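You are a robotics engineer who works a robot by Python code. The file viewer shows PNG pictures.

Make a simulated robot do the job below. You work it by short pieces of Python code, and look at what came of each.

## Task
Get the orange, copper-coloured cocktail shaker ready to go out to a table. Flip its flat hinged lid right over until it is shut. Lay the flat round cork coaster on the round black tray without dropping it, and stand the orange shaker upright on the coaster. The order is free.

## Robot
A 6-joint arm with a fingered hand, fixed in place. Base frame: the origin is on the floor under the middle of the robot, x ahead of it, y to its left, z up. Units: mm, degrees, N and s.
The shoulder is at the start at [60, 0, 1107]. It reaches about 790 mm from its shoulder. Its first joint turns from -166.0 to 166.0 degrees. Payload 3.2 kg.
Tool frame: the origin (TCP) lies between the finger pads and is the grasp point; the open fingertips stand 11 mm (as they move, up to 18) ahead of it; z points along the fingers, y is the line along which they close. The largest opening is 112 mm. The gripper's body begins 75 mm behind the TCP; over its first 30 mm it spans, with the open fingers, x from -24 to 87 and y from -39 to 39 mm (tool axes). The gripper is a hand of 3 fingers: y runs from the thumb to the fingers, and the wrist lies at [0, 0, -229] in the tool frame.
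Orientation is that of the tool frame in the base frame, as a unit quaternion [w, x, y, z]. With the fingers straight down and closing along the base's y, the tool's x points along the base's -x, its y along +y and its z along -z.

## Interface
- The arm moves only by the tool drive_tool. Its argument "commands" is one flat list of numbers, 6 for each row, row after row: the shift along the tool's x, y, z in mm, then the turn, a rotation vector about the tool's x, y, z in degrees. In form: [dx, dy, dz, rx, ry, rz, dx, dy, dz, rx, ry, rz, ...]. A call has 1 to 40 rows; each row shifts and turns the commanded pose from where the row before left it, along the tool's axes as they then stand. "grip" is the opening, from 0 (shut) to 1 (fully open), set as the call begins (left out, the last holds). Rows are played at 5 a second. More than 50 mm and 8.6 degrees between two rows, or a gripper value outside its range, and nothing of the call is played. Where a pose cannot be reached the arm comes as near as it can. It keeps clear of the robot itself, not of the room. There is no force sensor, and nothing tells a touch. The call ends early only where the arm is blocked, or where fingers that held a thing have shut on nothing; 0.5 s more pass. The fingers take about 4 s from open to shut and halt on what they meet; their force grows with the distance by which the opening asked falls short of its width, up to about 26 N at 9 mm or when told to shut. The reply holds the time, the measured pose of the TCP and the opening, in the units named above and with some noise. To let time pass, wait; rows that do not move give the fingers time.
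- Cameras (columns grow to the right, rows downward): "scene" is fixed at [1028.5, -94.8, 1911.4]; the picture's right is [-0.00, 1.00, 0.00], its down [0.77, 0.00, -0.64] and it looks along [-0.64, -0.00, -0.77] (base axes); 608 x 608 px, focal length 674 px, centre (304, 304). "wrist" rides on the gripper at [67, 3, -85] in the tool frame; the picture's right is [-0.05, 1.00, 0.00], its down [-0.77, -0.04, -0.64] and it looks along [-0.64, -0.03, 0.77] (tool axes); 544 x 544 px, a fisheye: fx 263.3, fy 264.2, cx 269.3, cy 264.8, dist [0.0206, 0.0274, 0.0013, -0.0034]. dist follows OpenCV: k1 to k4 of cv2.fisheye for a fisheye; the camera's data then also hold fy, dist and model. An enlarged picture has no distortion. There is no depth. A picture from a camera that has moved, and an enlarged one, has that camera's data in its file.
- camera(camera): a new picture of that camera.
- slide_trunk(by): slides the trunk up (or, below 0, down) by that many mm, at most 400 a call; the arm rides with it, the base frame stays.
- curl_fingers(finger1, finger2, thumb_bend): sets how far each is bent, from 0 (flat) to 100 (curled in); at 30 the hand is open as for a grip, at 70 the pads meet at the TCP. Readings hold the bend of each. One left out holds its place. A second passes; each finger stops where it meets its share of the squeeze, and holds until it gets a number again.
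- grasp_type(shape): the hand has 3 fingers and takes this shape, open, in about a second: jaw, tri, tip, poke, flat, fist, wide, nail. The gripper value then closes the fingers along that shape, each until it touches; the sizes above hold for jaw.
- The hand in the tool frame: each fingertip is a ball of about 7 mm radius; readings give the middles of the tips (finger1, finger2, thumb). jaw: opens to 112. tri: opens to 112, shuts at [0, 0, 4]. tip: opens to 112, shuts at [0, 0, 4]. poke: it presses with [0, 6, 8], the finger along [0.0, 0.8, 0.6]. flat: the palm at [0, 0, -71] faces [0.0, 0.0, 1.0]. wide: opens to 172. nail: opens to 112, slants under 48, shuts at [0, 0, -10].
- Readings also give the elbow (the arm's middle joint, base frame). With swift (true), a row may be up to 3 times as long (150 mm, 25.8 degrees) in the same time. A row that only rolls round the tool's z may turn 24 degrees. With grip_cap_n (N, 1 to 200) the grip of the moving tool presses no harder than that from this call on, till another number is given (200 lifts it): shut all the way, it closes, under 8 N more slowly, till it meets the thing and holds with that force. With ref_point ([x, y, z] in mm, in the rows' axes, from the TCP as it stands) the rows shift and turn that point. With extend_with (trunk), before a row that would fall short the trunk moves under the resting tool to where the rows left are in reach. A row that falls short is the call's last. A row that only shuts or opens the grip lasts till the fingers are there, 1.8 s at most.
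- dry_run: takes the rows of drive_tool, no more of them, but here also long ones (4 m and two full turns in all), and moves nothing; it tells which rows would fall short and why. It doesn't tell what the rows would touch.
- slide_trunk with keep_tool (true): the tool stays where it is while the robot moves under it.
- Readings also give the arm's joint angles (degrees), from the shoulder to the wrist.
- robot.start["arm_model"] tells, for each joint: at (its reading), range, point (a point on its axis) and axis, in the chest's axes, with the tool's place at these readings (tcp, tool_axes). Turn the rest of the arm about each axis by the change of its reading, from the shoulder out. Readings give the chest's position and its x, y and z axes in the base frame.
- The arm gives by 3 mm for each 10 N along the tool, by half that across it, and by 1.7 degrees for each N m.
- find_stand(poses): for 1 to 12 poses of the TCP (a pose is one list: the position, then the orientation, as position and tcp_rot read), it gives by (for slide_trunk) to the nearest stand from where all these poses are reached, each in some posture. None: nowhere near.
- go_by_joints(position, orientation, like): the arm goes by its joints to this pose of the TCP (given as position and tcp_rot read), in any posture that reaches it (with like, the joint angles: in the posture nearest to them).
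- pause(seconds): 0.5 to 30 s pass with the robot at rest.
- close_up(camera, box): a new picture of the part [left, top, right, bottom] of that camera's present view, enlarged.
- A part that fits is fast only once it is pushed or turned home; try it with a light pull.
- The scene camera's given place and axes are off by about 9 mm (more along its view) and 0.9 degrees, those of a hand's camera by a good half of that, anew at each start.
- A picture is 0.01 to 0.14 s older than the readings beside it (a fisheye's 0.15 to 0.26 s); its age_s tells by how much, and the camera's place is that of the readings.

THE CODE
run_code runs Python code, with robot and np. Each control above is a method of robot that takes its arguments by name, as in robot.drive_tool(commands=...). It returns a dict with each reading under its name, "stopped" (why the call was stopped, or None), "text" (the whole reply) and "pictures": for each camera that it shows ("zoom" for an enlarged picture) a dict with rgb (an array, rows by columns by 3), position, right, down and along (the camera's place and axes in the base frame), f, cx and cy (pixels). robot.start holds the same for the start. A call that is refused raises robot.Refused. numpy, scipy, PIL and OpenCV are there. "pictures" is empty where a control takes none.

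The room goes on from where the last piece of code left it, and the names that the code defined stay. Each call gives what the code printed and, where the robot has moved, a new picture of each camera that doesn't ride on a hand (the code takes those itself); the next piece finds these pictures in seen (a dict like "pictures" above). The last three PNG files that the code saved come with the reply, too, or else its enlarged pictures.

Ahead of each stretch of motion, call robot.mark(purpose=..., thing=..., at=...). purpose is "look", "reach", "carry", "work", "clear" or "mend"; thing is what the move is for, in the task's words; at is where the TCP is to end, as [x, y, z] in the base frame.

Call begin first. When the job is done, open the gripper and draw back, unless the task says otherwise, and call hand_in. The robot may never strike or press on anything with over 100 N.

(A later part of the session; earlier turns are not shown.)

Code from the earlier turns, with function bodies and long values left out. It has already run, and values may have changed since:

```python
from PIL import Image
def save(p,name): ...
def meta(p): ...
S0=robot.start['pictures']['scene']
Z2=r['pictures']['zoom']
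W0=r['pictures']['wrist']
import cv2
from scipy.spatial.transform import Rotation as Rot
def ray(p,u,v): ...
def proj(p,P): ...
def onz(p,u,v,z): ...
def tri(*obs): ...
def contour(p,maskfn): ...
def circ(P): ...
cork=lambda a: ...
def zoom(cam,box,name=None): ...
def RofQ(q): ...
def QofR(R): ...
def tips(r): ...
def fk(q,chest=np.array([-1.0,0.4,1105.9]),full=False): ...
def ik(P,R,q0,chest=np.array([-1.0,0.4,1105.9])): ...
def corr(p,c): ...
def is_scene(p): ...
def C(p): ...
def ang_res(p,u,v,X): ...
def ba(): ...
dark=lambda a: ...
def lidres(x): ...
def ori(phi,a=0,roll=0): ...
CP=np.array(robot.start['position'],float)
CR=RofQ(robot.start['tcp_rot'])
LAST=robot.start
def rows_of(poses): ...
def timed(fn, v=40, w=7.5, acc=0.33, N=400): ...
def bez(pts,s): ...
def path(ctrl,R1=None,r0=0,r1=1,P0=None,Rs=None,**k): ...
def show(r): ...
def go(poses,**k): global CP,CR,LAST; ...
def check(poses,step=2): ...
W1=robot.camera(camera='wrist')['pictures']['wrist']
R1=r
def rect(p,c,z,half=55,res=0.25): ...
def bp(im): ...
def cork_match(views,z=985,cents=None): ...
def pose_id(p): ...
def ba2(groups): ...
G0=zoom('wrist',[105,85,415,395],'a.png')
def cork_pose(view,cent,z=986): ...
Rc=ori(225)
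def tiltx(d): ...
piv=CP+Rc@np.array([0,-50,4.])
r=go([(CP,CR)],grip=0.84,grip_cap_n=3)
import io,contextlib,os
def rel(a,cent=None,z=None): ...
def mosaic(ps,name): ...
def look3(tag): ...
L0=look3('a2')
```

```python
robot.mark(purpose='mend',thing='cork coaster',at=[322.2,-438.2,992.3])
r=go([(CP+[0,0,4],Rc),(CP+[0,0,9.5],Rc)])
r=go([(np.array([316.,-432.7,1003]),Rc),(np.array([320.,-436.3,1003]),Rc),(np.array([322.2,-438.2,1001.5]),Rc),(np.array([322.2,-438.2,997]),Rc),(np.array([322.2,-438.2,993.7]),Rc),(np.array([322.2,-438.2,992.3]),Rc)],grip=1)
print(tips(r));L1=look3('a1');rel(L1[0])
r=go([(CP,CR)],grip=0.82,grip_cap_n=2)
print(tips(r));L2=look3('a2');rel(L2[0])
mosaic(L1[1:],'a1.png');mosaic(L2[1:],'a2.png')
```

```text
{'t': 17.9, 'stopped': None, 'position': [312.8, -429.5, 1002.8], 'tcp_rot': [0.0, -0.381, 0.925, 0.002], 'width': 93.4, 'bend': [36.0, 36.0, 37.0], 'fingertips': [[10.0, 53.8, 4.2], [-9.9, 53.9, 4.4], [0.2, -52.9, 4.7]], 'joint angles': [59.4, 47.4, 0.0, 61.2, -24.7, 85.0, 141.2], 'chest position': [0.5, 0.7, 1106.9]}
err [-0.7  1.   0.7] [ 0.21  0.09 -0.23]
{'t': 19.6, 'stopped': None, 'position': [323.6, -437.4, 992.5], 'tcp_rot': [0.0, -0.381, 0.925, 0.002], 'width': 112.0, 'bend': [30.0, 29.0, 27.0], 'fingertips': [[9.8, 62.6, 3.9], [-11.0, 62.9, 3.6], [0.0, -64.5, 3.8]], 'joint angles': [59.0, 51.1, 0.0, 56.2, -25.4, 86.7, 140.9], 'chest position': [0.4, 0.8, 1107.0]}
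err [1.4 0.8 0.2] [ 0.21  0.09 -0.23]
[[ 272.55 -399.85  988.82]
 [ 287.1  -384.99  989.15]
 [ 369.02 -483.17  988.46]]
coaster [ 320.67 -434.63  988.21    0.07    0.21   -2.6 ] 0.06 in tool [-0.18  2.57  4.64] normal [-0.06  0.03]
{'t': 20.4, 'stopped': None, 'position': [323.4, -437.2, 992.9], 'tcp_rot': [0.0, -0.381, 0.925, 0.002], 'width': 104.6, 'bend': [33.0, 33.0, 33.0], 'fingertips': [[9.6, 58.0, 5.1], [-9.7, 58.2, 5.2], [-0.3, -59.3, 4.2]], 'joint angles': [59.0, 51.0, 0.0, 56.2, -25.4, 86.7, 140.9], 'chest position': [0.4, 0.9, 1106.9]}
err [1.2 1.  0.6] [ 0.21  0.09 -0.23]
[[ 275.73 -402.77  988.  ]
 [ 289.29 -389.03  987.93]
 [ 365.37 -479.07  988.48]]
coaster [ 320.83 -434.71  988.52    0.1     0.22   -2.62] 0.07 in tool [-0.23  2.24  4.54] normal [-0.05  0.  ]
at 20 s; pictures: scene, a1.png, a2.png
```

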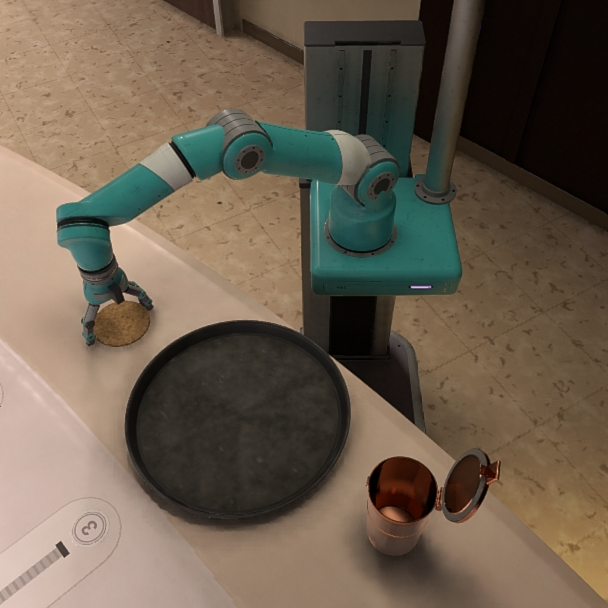

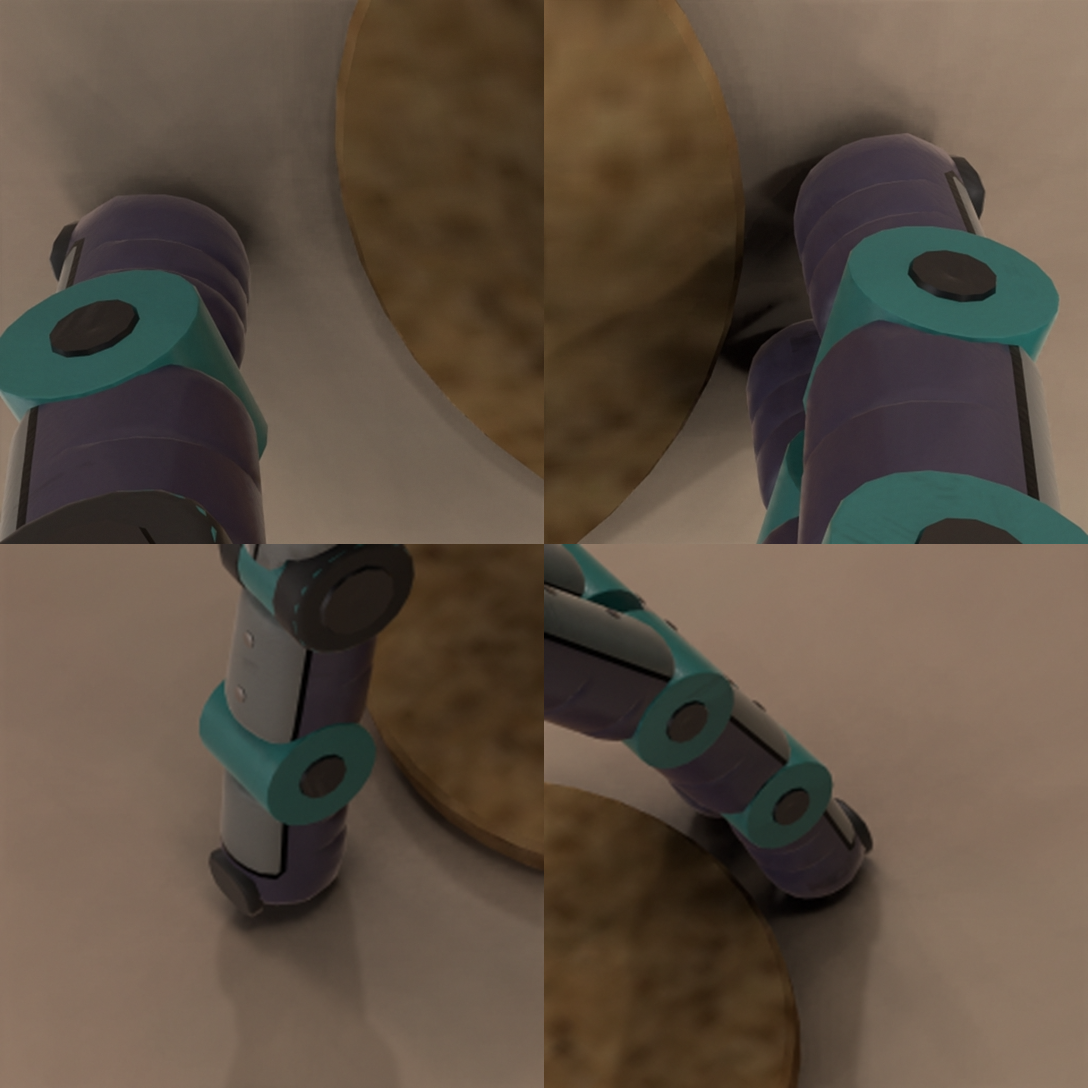

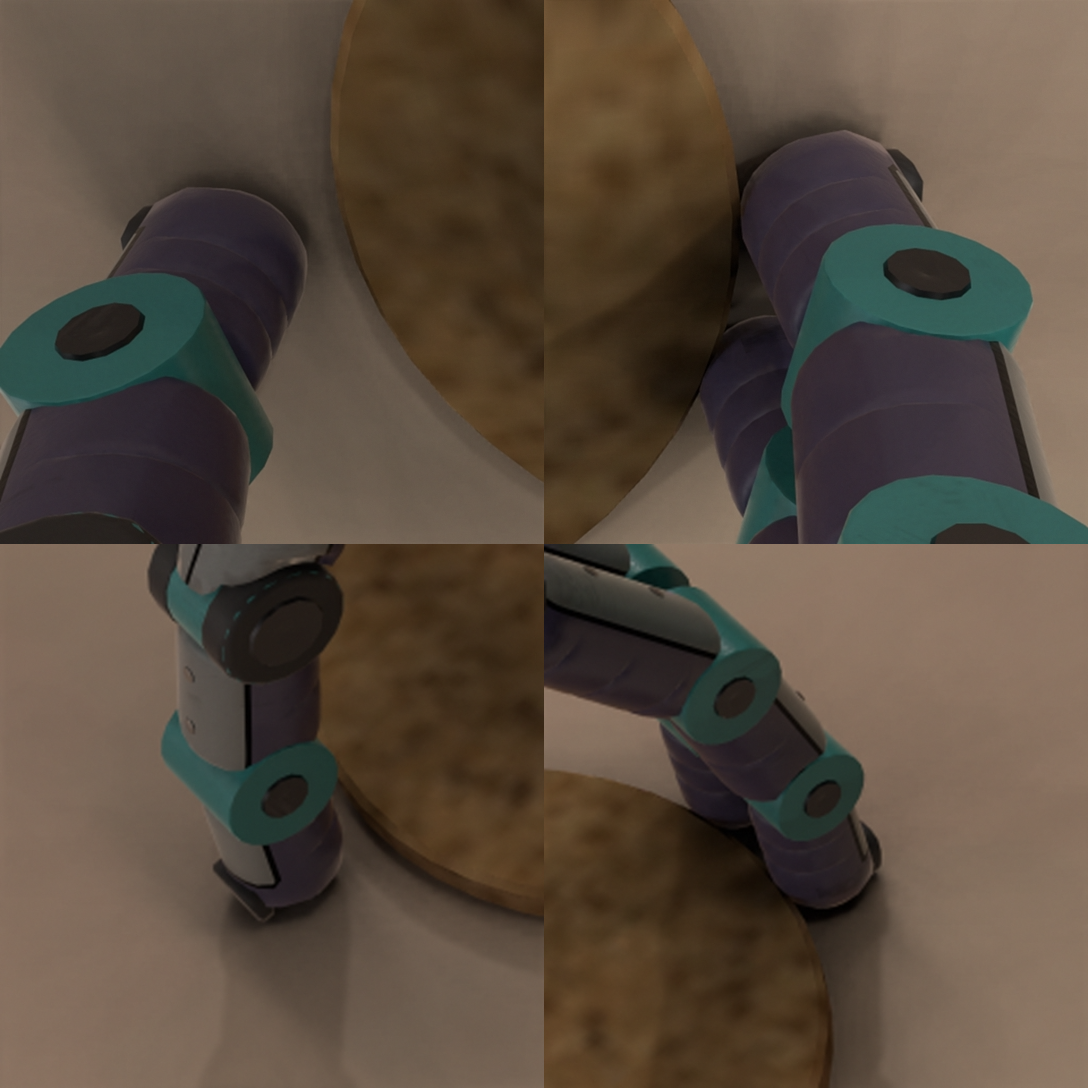

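```python
r=go([(CP,CR)]*5,grip=0.82,grip_cap_n=2)
print(tips(r));L3=look3('a2');rel(L3[0])
mosaic(L3[1:],'a2.png')
```

```text
{'t': 21.9, 'stopped': None, 'position': [323.4, -437.2, 992.7], 'tcp_rot': [0.0, -0.381, 0.925, 0.002], 'width': 96.6, 'bend': [36.0, 35.0, 35.0], 'fingertips': [[10.2, 53.7, 3.9], [-9.3, 55.0, 4.1], [0.4, -56.4, 3.7]], 'joint angles': [59.0, 51.1, 0.0, 56.2, -25.4, 86.8, 140.9], 'chest position': [0.4, 0.9, 1106.9]}
err [1.2 1.  0.4] [ 0.21  0.09 -0.23]
[[ 278.33 -406.25  988.98]
 [ 291.26 -391.59  988.82]
 [ 362.83 -477.51  988.79]]
coaster [ 322.67 -437.08  988.99    0.02    0.26   -2.78] 0.09 in tool [ 0.05 -0.82  4.04] normal [-0.13  0.05]
at 22 s; pictures: scene, a2.png
```

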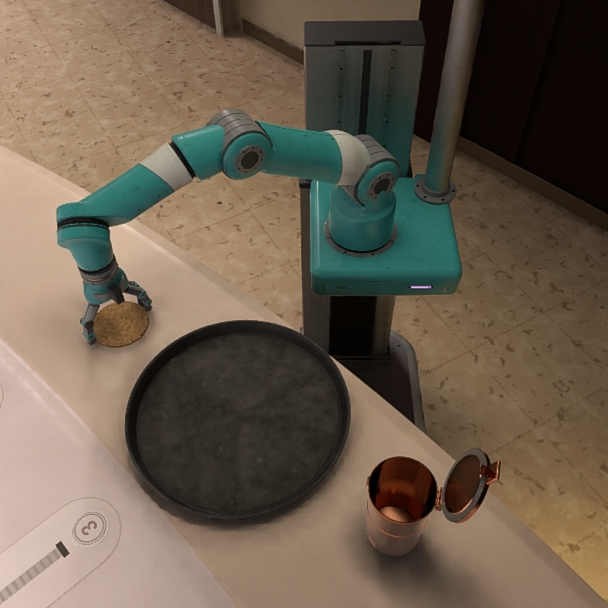

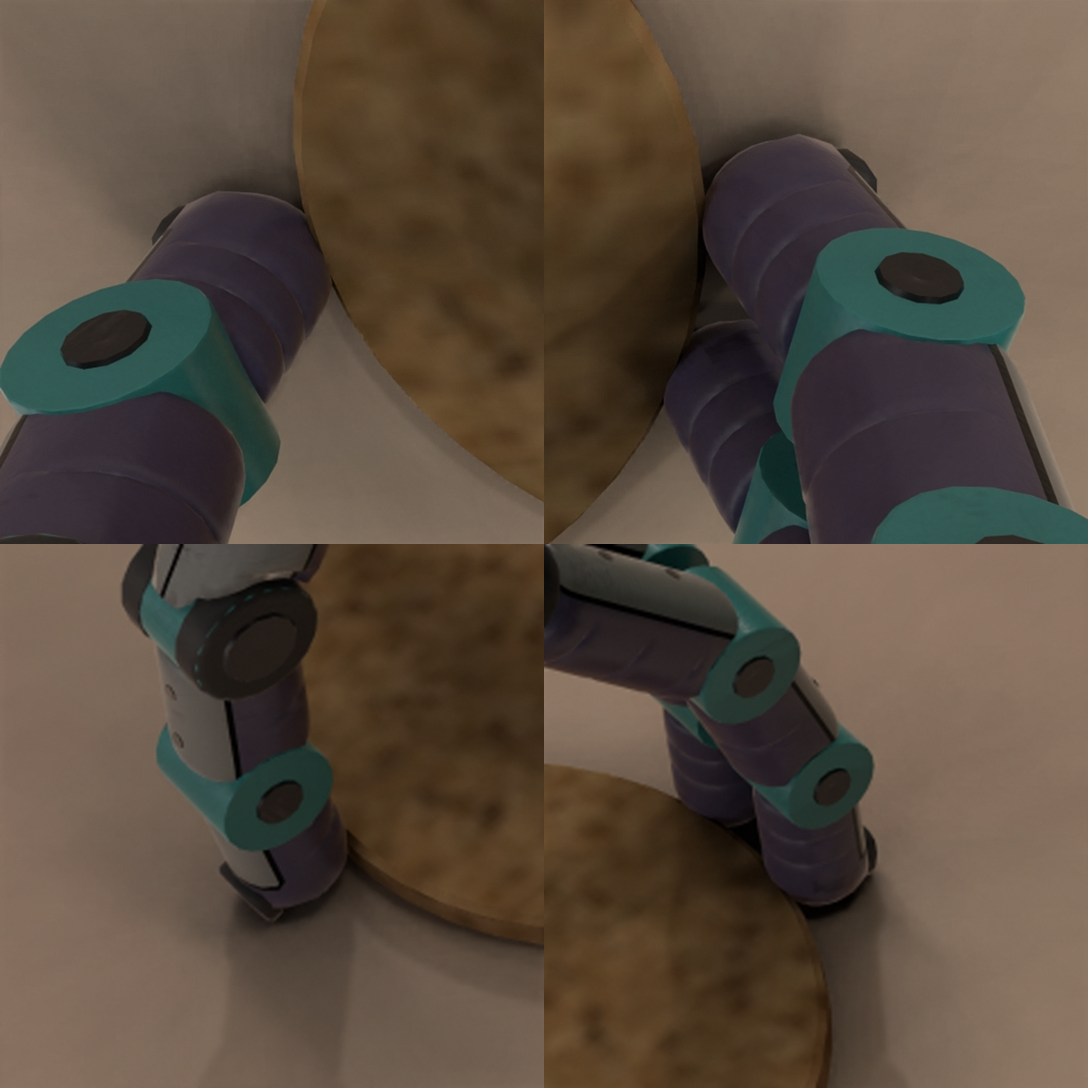

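```python
robot.mark(purpose='carry',thing='cork coaster',at=[507,-213,997])
P=CP.copy()
r=go([(P+[0,0,d],CR) for d in (-1.2,-2,-2,0,3,6)])
print(tips(r));L4=look3('a2');rel(L4[0])
mosaic(L4[1:],'a2.png')
```

```text
{'t': 23.6, 'stopped': None, 'position': [321.5, -438.0, 997.6], 'tcp_rot': [0.0, -0.381, 0.925, 0.002], 'width': 94.9, 'bend': [36.0, 37.0, 36.0], 'fingertips': [[10.8, 53.8, 5.0], [-10.8, 52.3, 4.3], [-1.2, -52.6, 2.9]], 'joint angles': [59.1, 50.6, 0.0, 55.8, -25.8, 87.8, 140.5], 'chest position': [0.4, 0.7, 1106.9]}
err [-0.7  0.2 -0.7] [ 0.21  0.09 -0.23]
[[ 275.93 -407.4   992.78]
 [ 292.33 -393.25  993.51]
 [ 359.39 -474.48  994.51]]
coaster [ 321.82 -437.33  989.4    -0.06    0.25   -2.52] 0.12 in tool [-0.21 -1.03  9.45] normal [-0.11  0.1 ]
at 24 s; pictures: scene, a2.png
```

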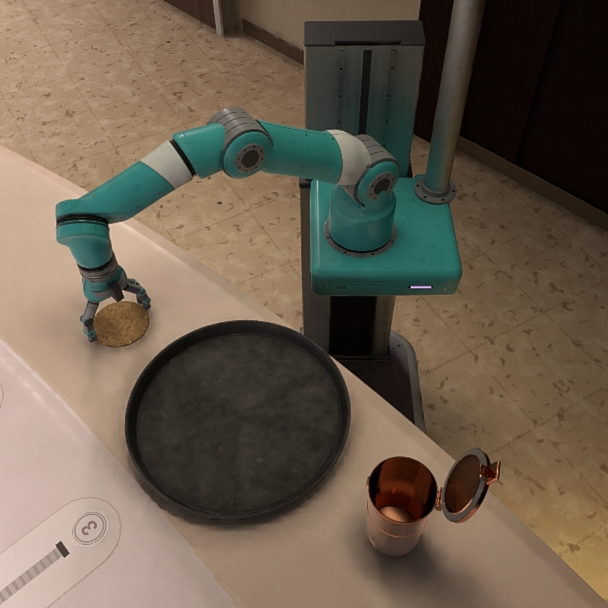

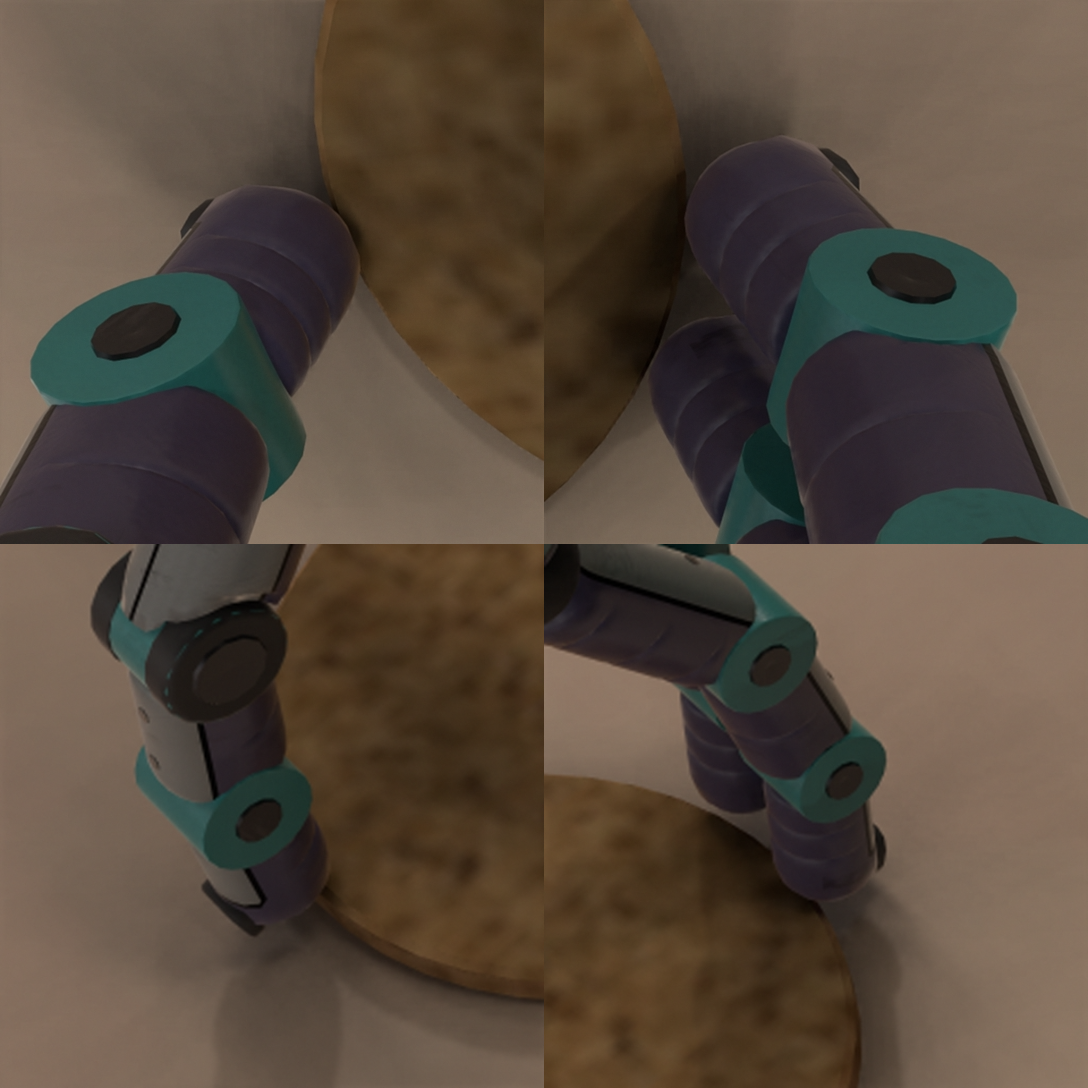

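```python
robot.mark(purpose='mend',thing='cork coaster',at=[322,-437.5,992.7])
r=go([(CP,CR),(np.array([322.,-437.6,997]),Rc),(np.array([322.,-437.5,994.3]),Rc),(np.array([322.,-437.5,992.7]),Rc)],grip=0.915)
r=go([(CP,CR)]*6,grip=0.80,grip_cap_n=3)
print(tips(r));L5=look3('a2');rel(L5[0])
mosaic(L5[1:],'a2.png')
```

```text
{'t': 25.0, 'stopped': None, 'position': [321.2, -436.5, 992.5], 'tcp_rot': [-0.001, -0.381, 0.925, 0.002], 'width': 102.4, 'bend': [33.0, 33.0, 34.0], 'fingertips': [[9.9, 57.5, 4.6], [-9.1, 57.8, 5.8], [-0.1, -58.6, 4.2]], 'joint angles': [59.0, 50.6, 0.0, 56.9, -25.3, 86.4, 141.1], 'chest position': [0.5, 0.7, 1106.9]}
err [-0.8  1.  -0.2] [ 0.17  0.19 -0.23]
{'t': 26.8, 'stopped': None, 'position': [321.2, -436.5, 992.8], 'tcp_rot': [0.0, -0.381, 0.925, 0.002], 'width': 97.4, 'bend': [36.0, 35.0, 36.0], 'fingertips': [[10.3, 54.0, 5.5], [-9.9, 55.3, 5.2], [0.3, -54.8, 3.7]], 'joint angles': [59.0, 50.6, 0.0, 56.9, -25.2, 86.4, 141.1], 'chest position': [0.4, 0.8, 1106.9]}
err [-0.8  1.   0.1] [ 0.21  0.09 -0.23]
[[ 275.85 -405.4   987.48]
 [ 289.27 -390.25  987.82]
 [ 359.58 -475.6   988.9 ]]
coaster [ 322.31 -436.06  989.      0.01    0.2    -2.42] 0.08 in tool [ 0.19 -0.7   4.76] normal [-0.12  0.04]
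at 27 s; pictures: scene, a2.png
```

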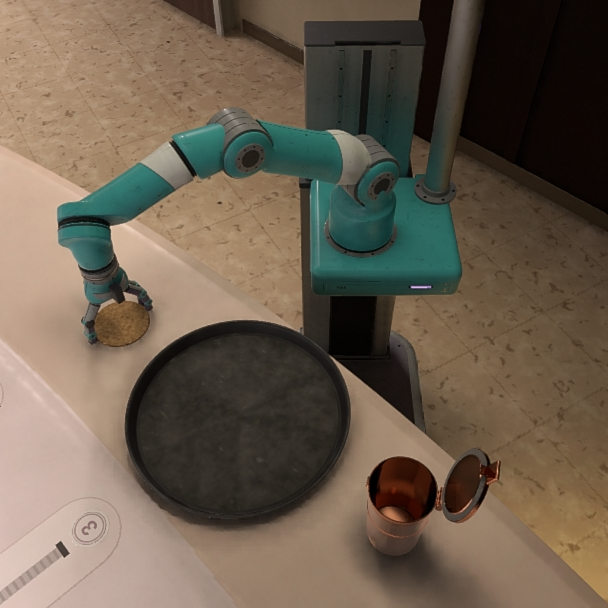

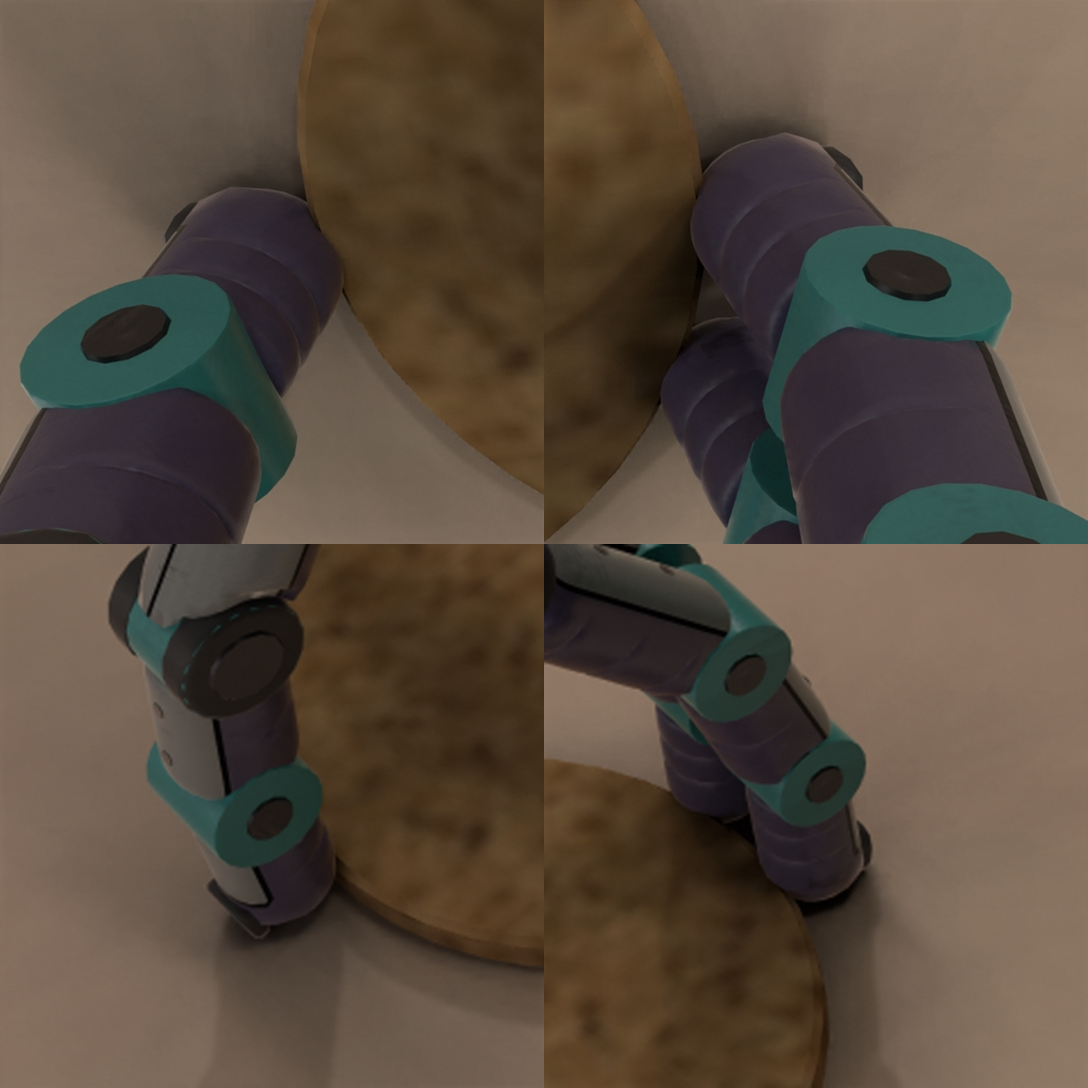

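```python
robot.mark(purpose='carry',thing='cork coaster',at=[507,-213,997])
P=CP.copy()
r=go([(P+[0,0,d],CR) for d in (1,3,5)])
print(tips(r));L6=look3('a2');rel(L6[0])
mosaic(L6[1:],'a2.png')
```

```text
{'t': 27.9, 'stopped': None, 'position': [321.1, -437.3, 998.2], 'tcp_rot': [0.0, -0.381, 0.925, 0.002], 'width': 95.4, 'bend': [37.0, 37.0, 36.0], 'fingertips': [[10.2, 53.3, 4.7], [-10.2, 52.5, 5.4], [-0.2, -54.3, 4.1]], 'joint angles': [59.0, 50.4, 0.0, 56.5, -25.6, 87.3, 140.7], 'chest position': [0.4, 0.8, 1106.9]}
err [-0.9  0.2  0.5] [ 0.21  0.09 -0.23]
[[ 276.31 -406.63  993.68]
 [ 291.36 -392.83  993.01]
 [ 359.48 -475.69  993.9 ]]
coaster [ 322.65 -436.75  991.18    1.2     1.75   -2.27] 0.69 in tool [ 0.58 -1.71  6.  ] normal [-0.27 -1.93]
at 28 s; pictures: scene, a2.png
```

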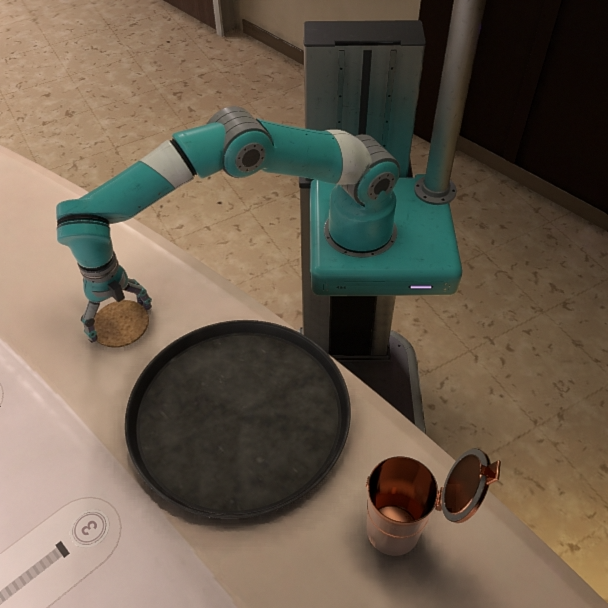

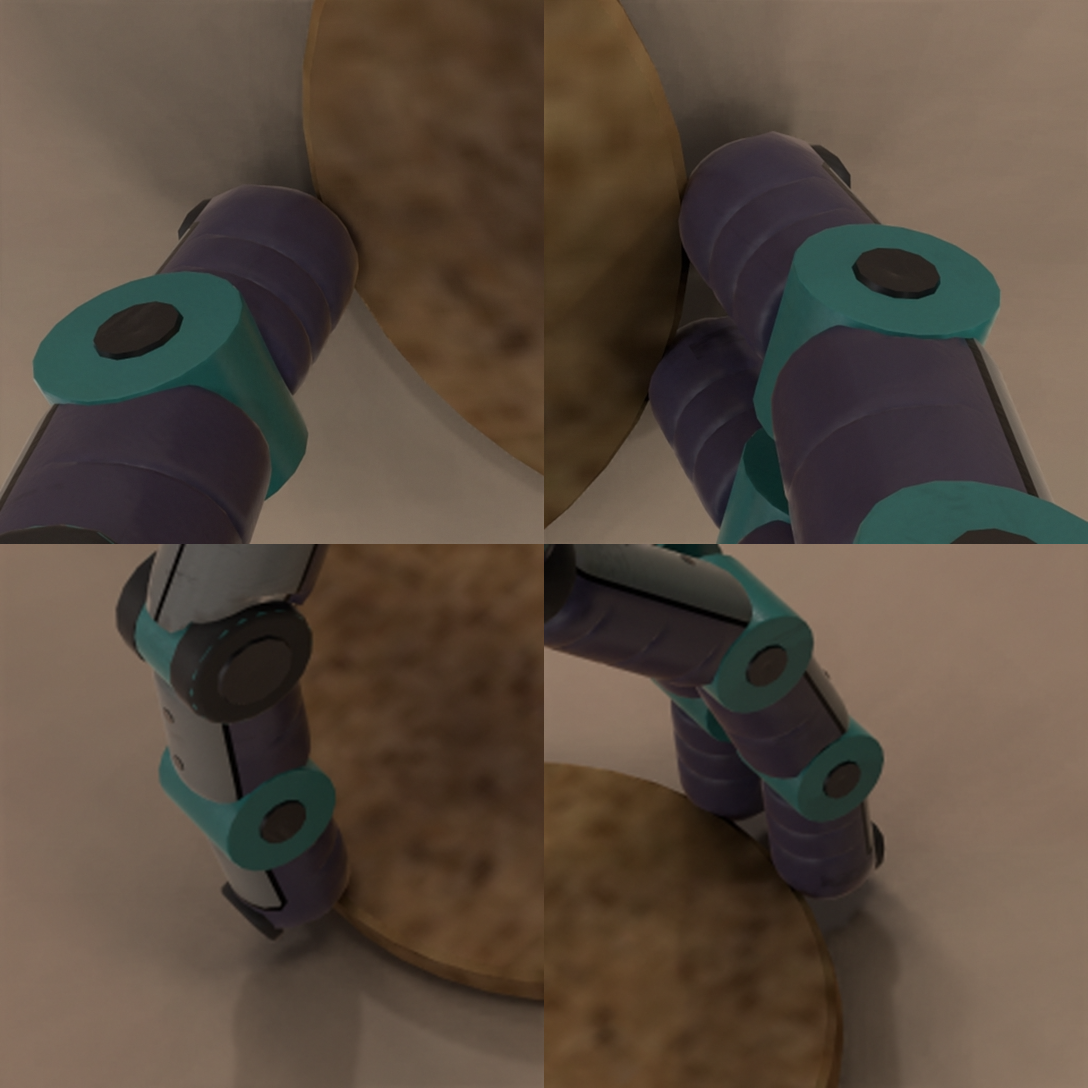

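```python
robot.mark(purpose='mend',thing='cork coaster',at=[322,-437.5,990])
r=go([(np.array([322,-437.5,z]),tiltx(t)) for z,t in ((995,-0.3),(992,-0.6),(989,-0.8),(986.5,-0.8),(986.5,-0.8))])
print(tips(r));L7=look3('a2');rel(L7[0])
mosaic(L7[1:],'a2.png')
```

```text
{'t': 29.0, 'stopped': None, 'position': [321.0, -437.2, 992.7], 'tcp_rot': [-0.003, -0.381, 0.925, 0.003], 'width': 92.5, 'bend': [37.0, 36.0, 37.0], 'fingertips': [[9.7, 53.8, 4.1], [-10.0, 54.1, 4.5], [0.9, -54.0, 3.3]], 'joint angles': [58.9, 51.4, 0.0, 55.7, -25.7, 87.3, 140.9], 'chest position': [-0.3, 1.0, 1107.9]}
err [-1.   0.3  6.2] [-0.38 -0.12 -0.23]
[[ 276.19 -405.83  989.05]
 [ 289.96 -391.74  988.59]
 [ 358.37 -476.16  988.98]]
coaster [ 322.72 -436.1   988.63    0.08    0.18   -1.93] 0.06 in tool [-0.28 -1.43  3.81] normal [0.03 0.23]
at 29 s; pictures: scene, a2.png
```

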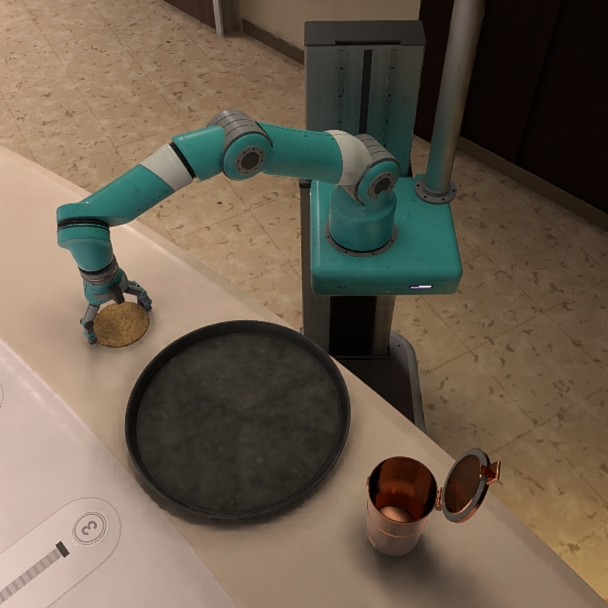

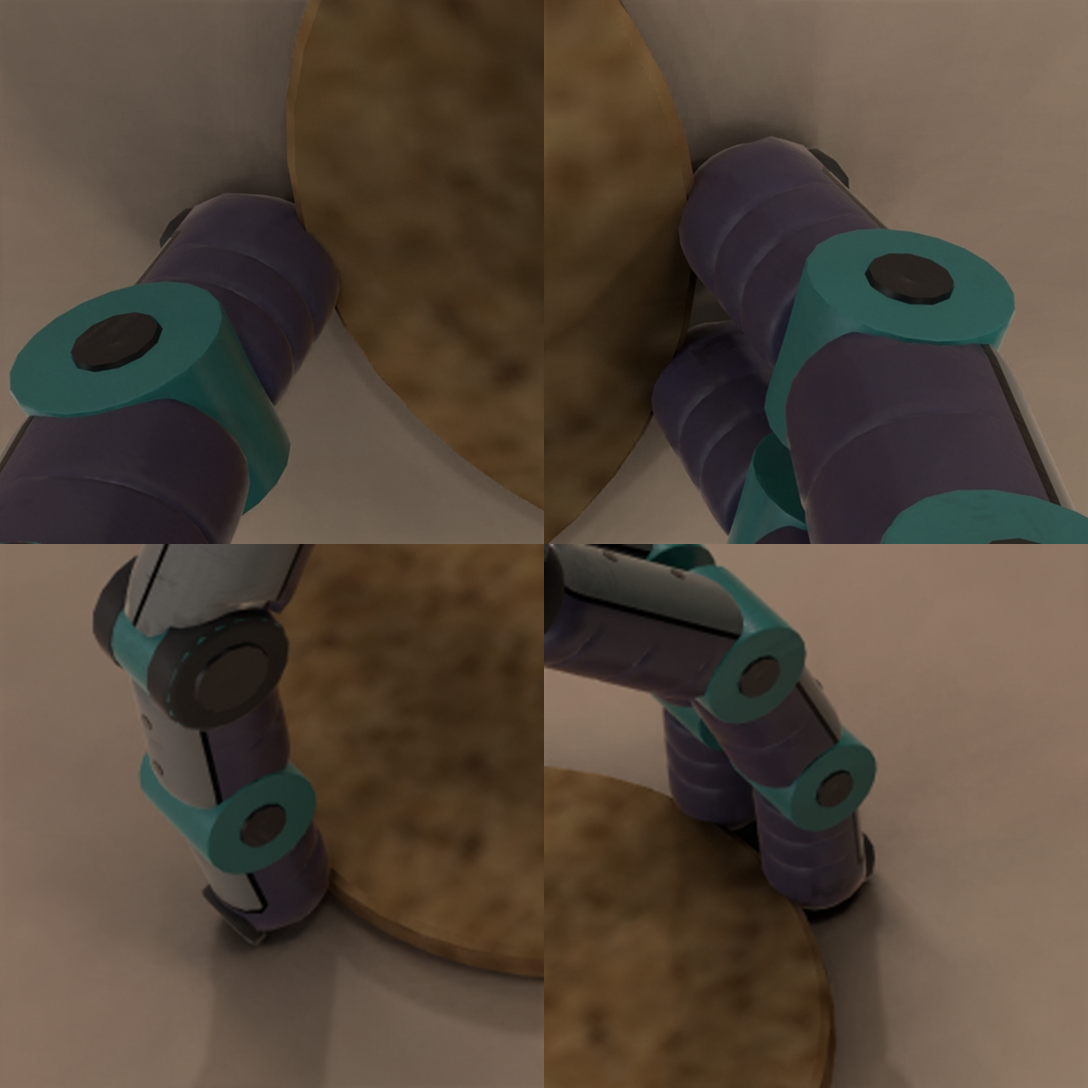

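```python
W3=robot.camera(camera='wrist')['pictures']['wrist']
S1=robot.camera(camera='scene')['pictures']['scene']
def rect2(p,x0,x1,y0,y1,z,res=0.7):
    X,Y=np.meshgrid(np.arange(x0,x1,res),np.arange(y0,y1,res),indexing='ij');uv=proj(C(p),np.c_[X.ravel(),Y.ravel(),np.full(X.size,z)]).astype(np.float32)
    im=cv2.remap(np.asarray(p['rgb']).astype(np.uint8),uv[:,0].reshape(X.shape),uv[:,1].reshape(X.shape),cv2.INTER_CUBIC).copy()
    for x in range(int(np.ceil(x0/50)*50),int(x1),50):
        for y in range(int(np.ceil(y0/50)*50),int(y1),50):
            cv2.drawMarker(im,(int((y-y0)/res),int((x-x0)/res)),(0,0,255),0,6)
    return im
E3=zoom('scene',[60,170,300,410])
ims=[rect2(p,80,430,-520,-170,981) for p in (E3,W0,W1,W3)]
Image.fromarray(np.vstack([np.hstack(ims[:2]),np.hstack(ims[2:])])).save('a.png')
E4=zoom('wrist',[440,120,540,220],'b.png')
Image.fromarray(cv2.resize(np.asarray(W0['rgb'])[20:260,40:380].astype(np.uint8),None,fx=3,fy=3,interpolation=cv2.INTER_CUBIC)).save('c.png')
```

```text
at 29 s; pictures: a.png, b.png, c.png
```

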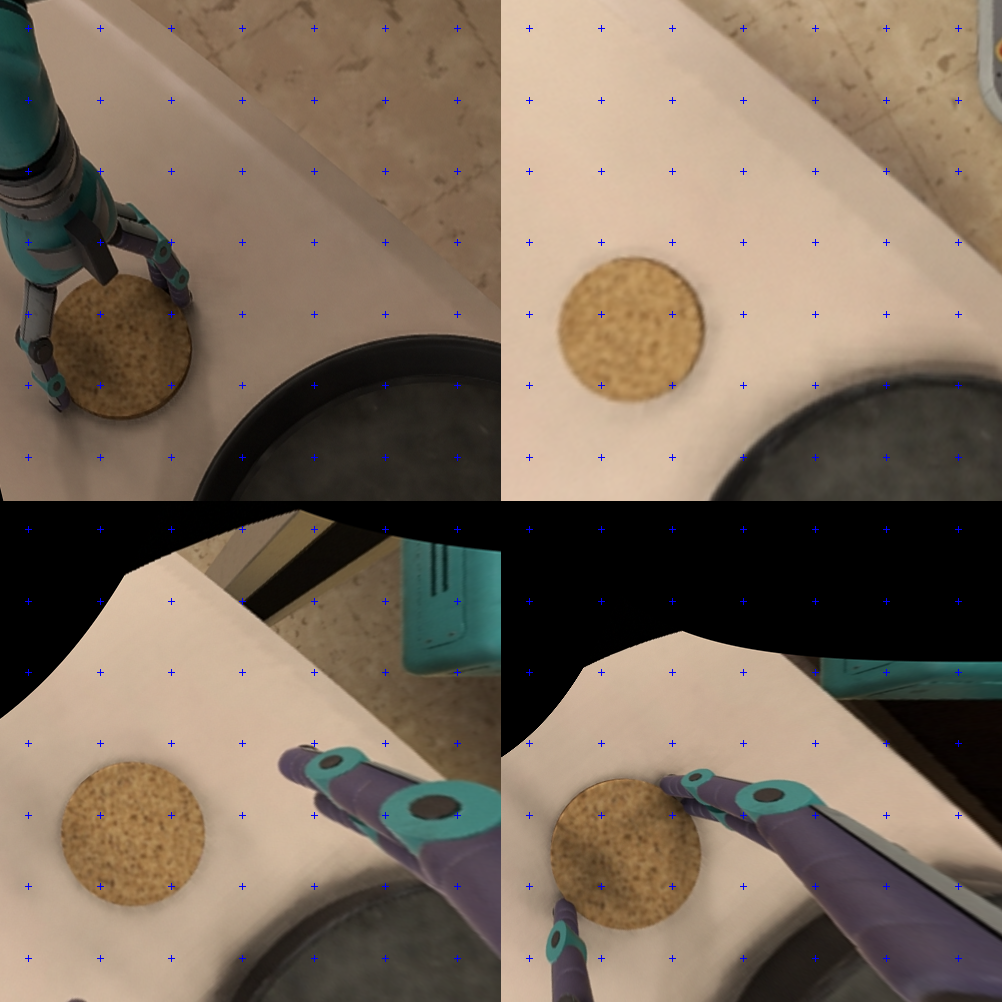

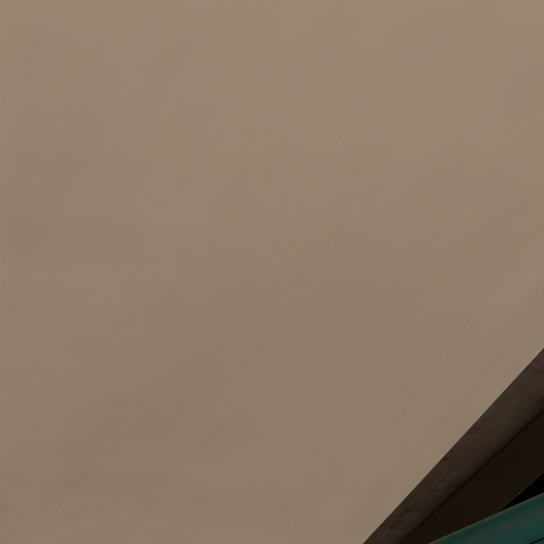

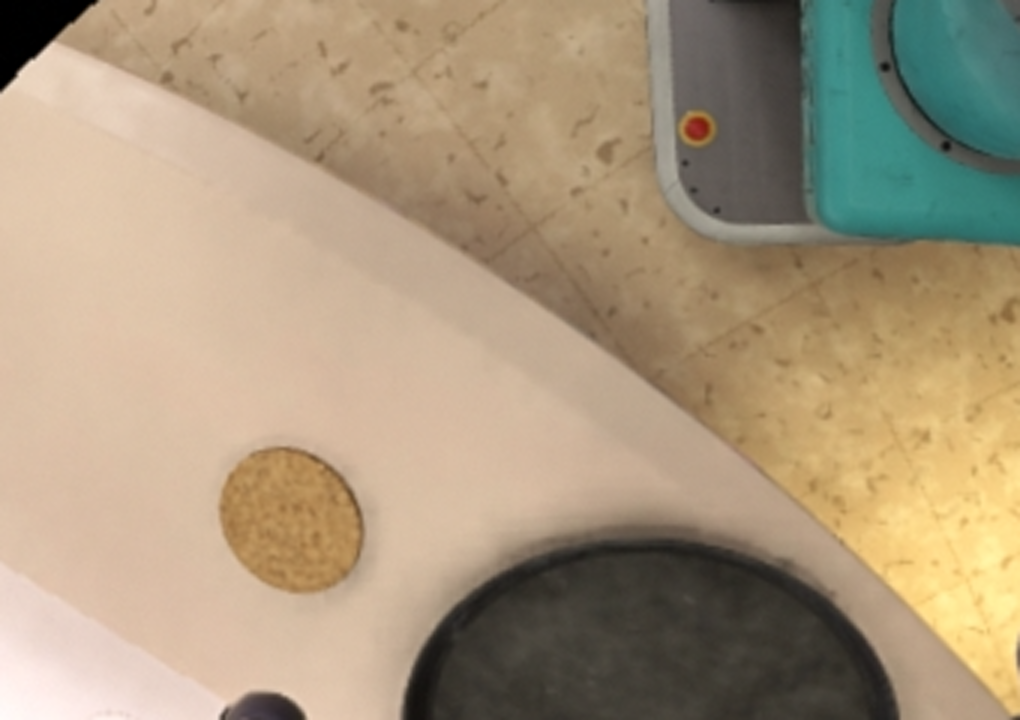

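```python
P0=np.array([322,-437.5,993.2]);P1=np.array([210.5,-342.5,993.2])
ps=[(np.array([322,-437.5,990.5]),tiltx(-0.4)),(P0,Rc)]+timed(lambda s:(P0+(P1-P0)*s,ori(225+165*s)),v=20,w=8.4)
check(ps,5);print(len(ps),robot.dry_run(commands=rows_of(ps))['text'])
robot.mark(purpose='work',thing='cork coaster',at=[210.5,-342.5,993])
r=go(ps,grip=0.85,grip_cap_n=3)
save(robot.camera(camera='wrist')['pictures']['wrist'],'w.png')
L8=look3('a2')
(u,v),=proj(C(S0),CP);_=zoom('scene',[round(u)-55,round(v)-60,round(u)+55,round(v)+50],'b.png')
```

```text
0 [ 322.  -437.5  990.5] [ 59.08  51.65   0.    55.73 -25.41  86.78 140.65] 0.0
5 [ 307.31 -424.98  993.2 ] [ 59.85  46.38   0.    65.43 -23.02  80.68 120.4 ] 0.0
10 [ 279.94 -401.66  993.2 ] [ 61.34  39.1    0.    79.25 -20.16  72.56  81.26] 0.0
15 [ 252.56 -378.34  993.2 ] [ 63.07  32.87   0.    90.68 -18.07  66.21  41.11] 0.0
20 [ 225.19 -355.02  993.2 ] [ 65.09  27.22   0.   100.64 -16.42  60.99   0.23] 0.0
24 [ 210.5 -342.5  993.2] [ 66.32  24.36   0.   105.53 -15.67  58.56 -21.98] 0.0
25 every row is in reach
fingertips at the last pose, as now bent (base frame): [[245.0, -382.0, 989.0], [228.0, -393.0, 990.0], [182.0, -294.0, 991.0]]
{'t': 34.3, 'stopped': None, 'position': [208.5, -340.3, 993.8], 'tcp_rot': [0.0, 0.966, 0.258, 0.0], 'width': 95.4, 'bend': [36.0, 36.0, 36.0], 'fingertips': [[9.6, 53.7, 4.6], [-10.0, 54.1, 4.5], [0.6, -55.7, 4.1]], 'joint angles': [66.3, 23.8, 0.0, 106.0, -15.8, 58.7, -21.9], 'chest position': [-0.9, 0.7, 1106.8]}
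err [-2.   2.2  0.6] [ 0.    0.   -0.09]
at 34 s; pictures: scene, w.png, a2.png, b.png
```

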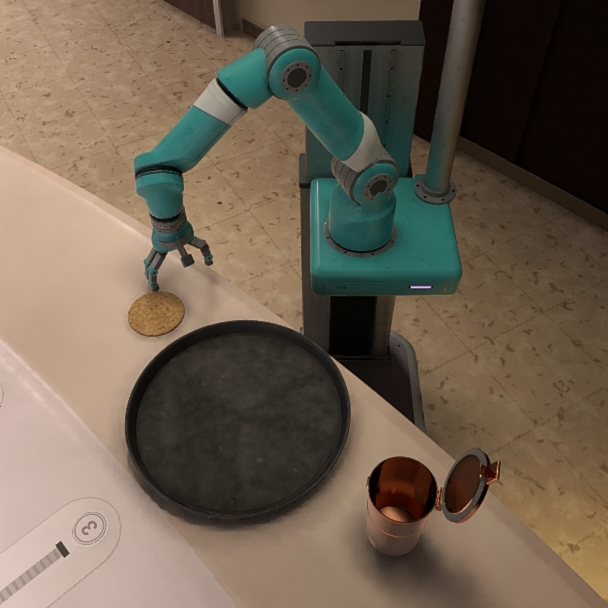

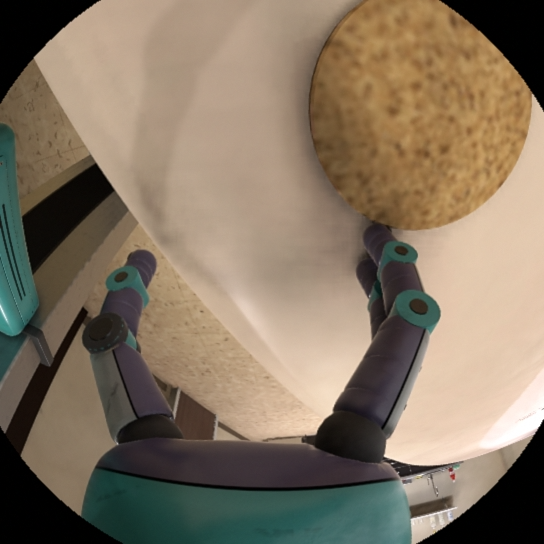

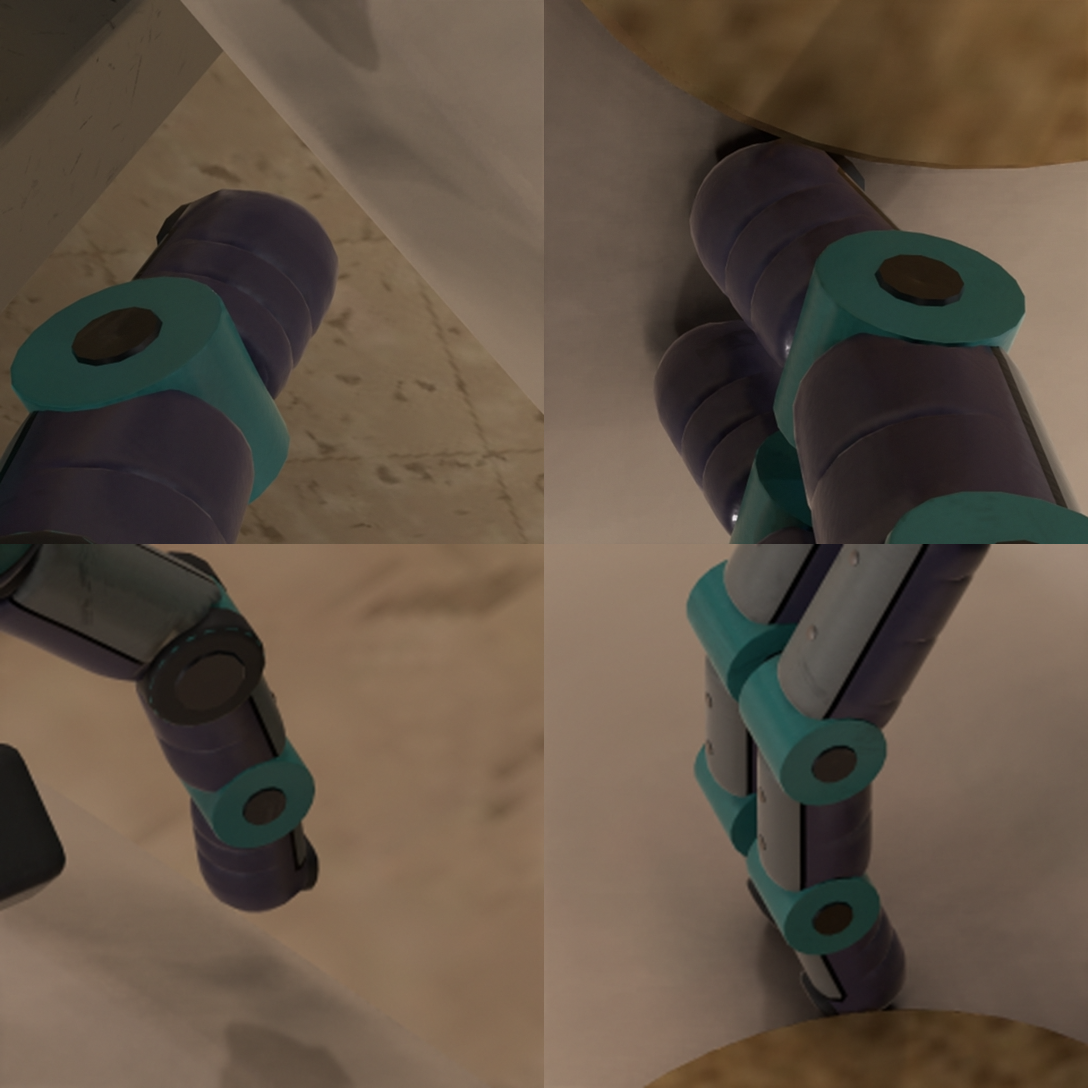

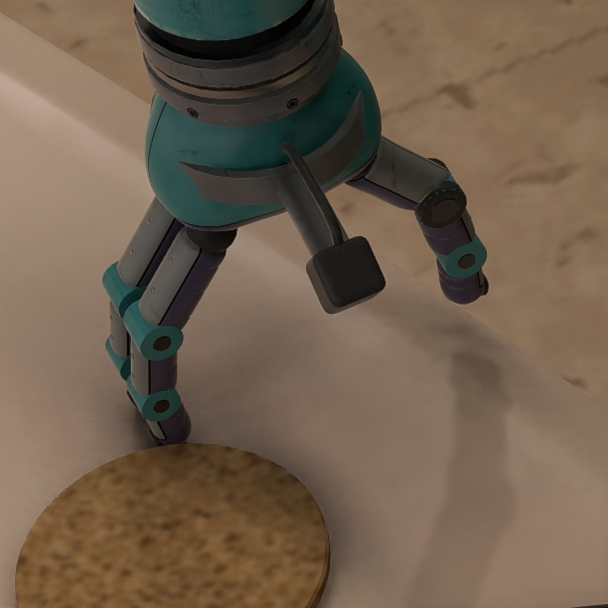

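```python
Z9=zoom('scene',[106,263,206,363],'a.png')
with contextlib.redirect_stdout(io.StringIO()):
    m=cork_match([Z2,Z2],z=985.7)
def find_scene(p,z=985.7):
    return circ(np.array([onz(C(p),u,v,z) for u,v in contour(p,cork)[::3]]))
ref=find_scene(Z2);now=find_scene(Z9);print(ref,now,now[:2]-ref[:2]+[311.2,-428.2])
W4=robot.camera(camera='wrist')['pictures']['wrist']
pts=[(309,105),(313,70),(330,32),(350,11),(314,150),(332,187),(360,215),(420,230),(460,221),(495,195),(520,155),(531,110)]
print(circ(np.array([onz(C(W4),u,v,986) for u,v in pts])))
ims=[rect2(p,80,430,-520,-170,981) for p in (E3,W4)]
Image.fromarray(np.hstack(ims)).save('b.png')
n=np.array([-0.768,0.640,0])
for uv in [(40,72),(90,155),(135,220),(200,300),(270,372)]: P=onz(C(W4),*uv,956);print(P,P@n)
```

```text
[ 313.59 -426.94   50.75    0.46] [ 303.05 -375.23   50.64    0.66] [ 300.66 -376.49]
[ 299.39 -372.16   51.07    0.4 ]
[ 243.05 -197.26  956.  ] -312.9063271363636
[ 207.78 -238.48  956.  ] -312.2066825319012
[ 178.53 -273.46  956.  ] -312.1248465965937
[ 133.46 -330.03  956.  ] -313.72273151410826
[  63.19 -422.96  956.  ] -319.2275684374583
at 34 s; pictures: a.png, rect.png, b.png
```

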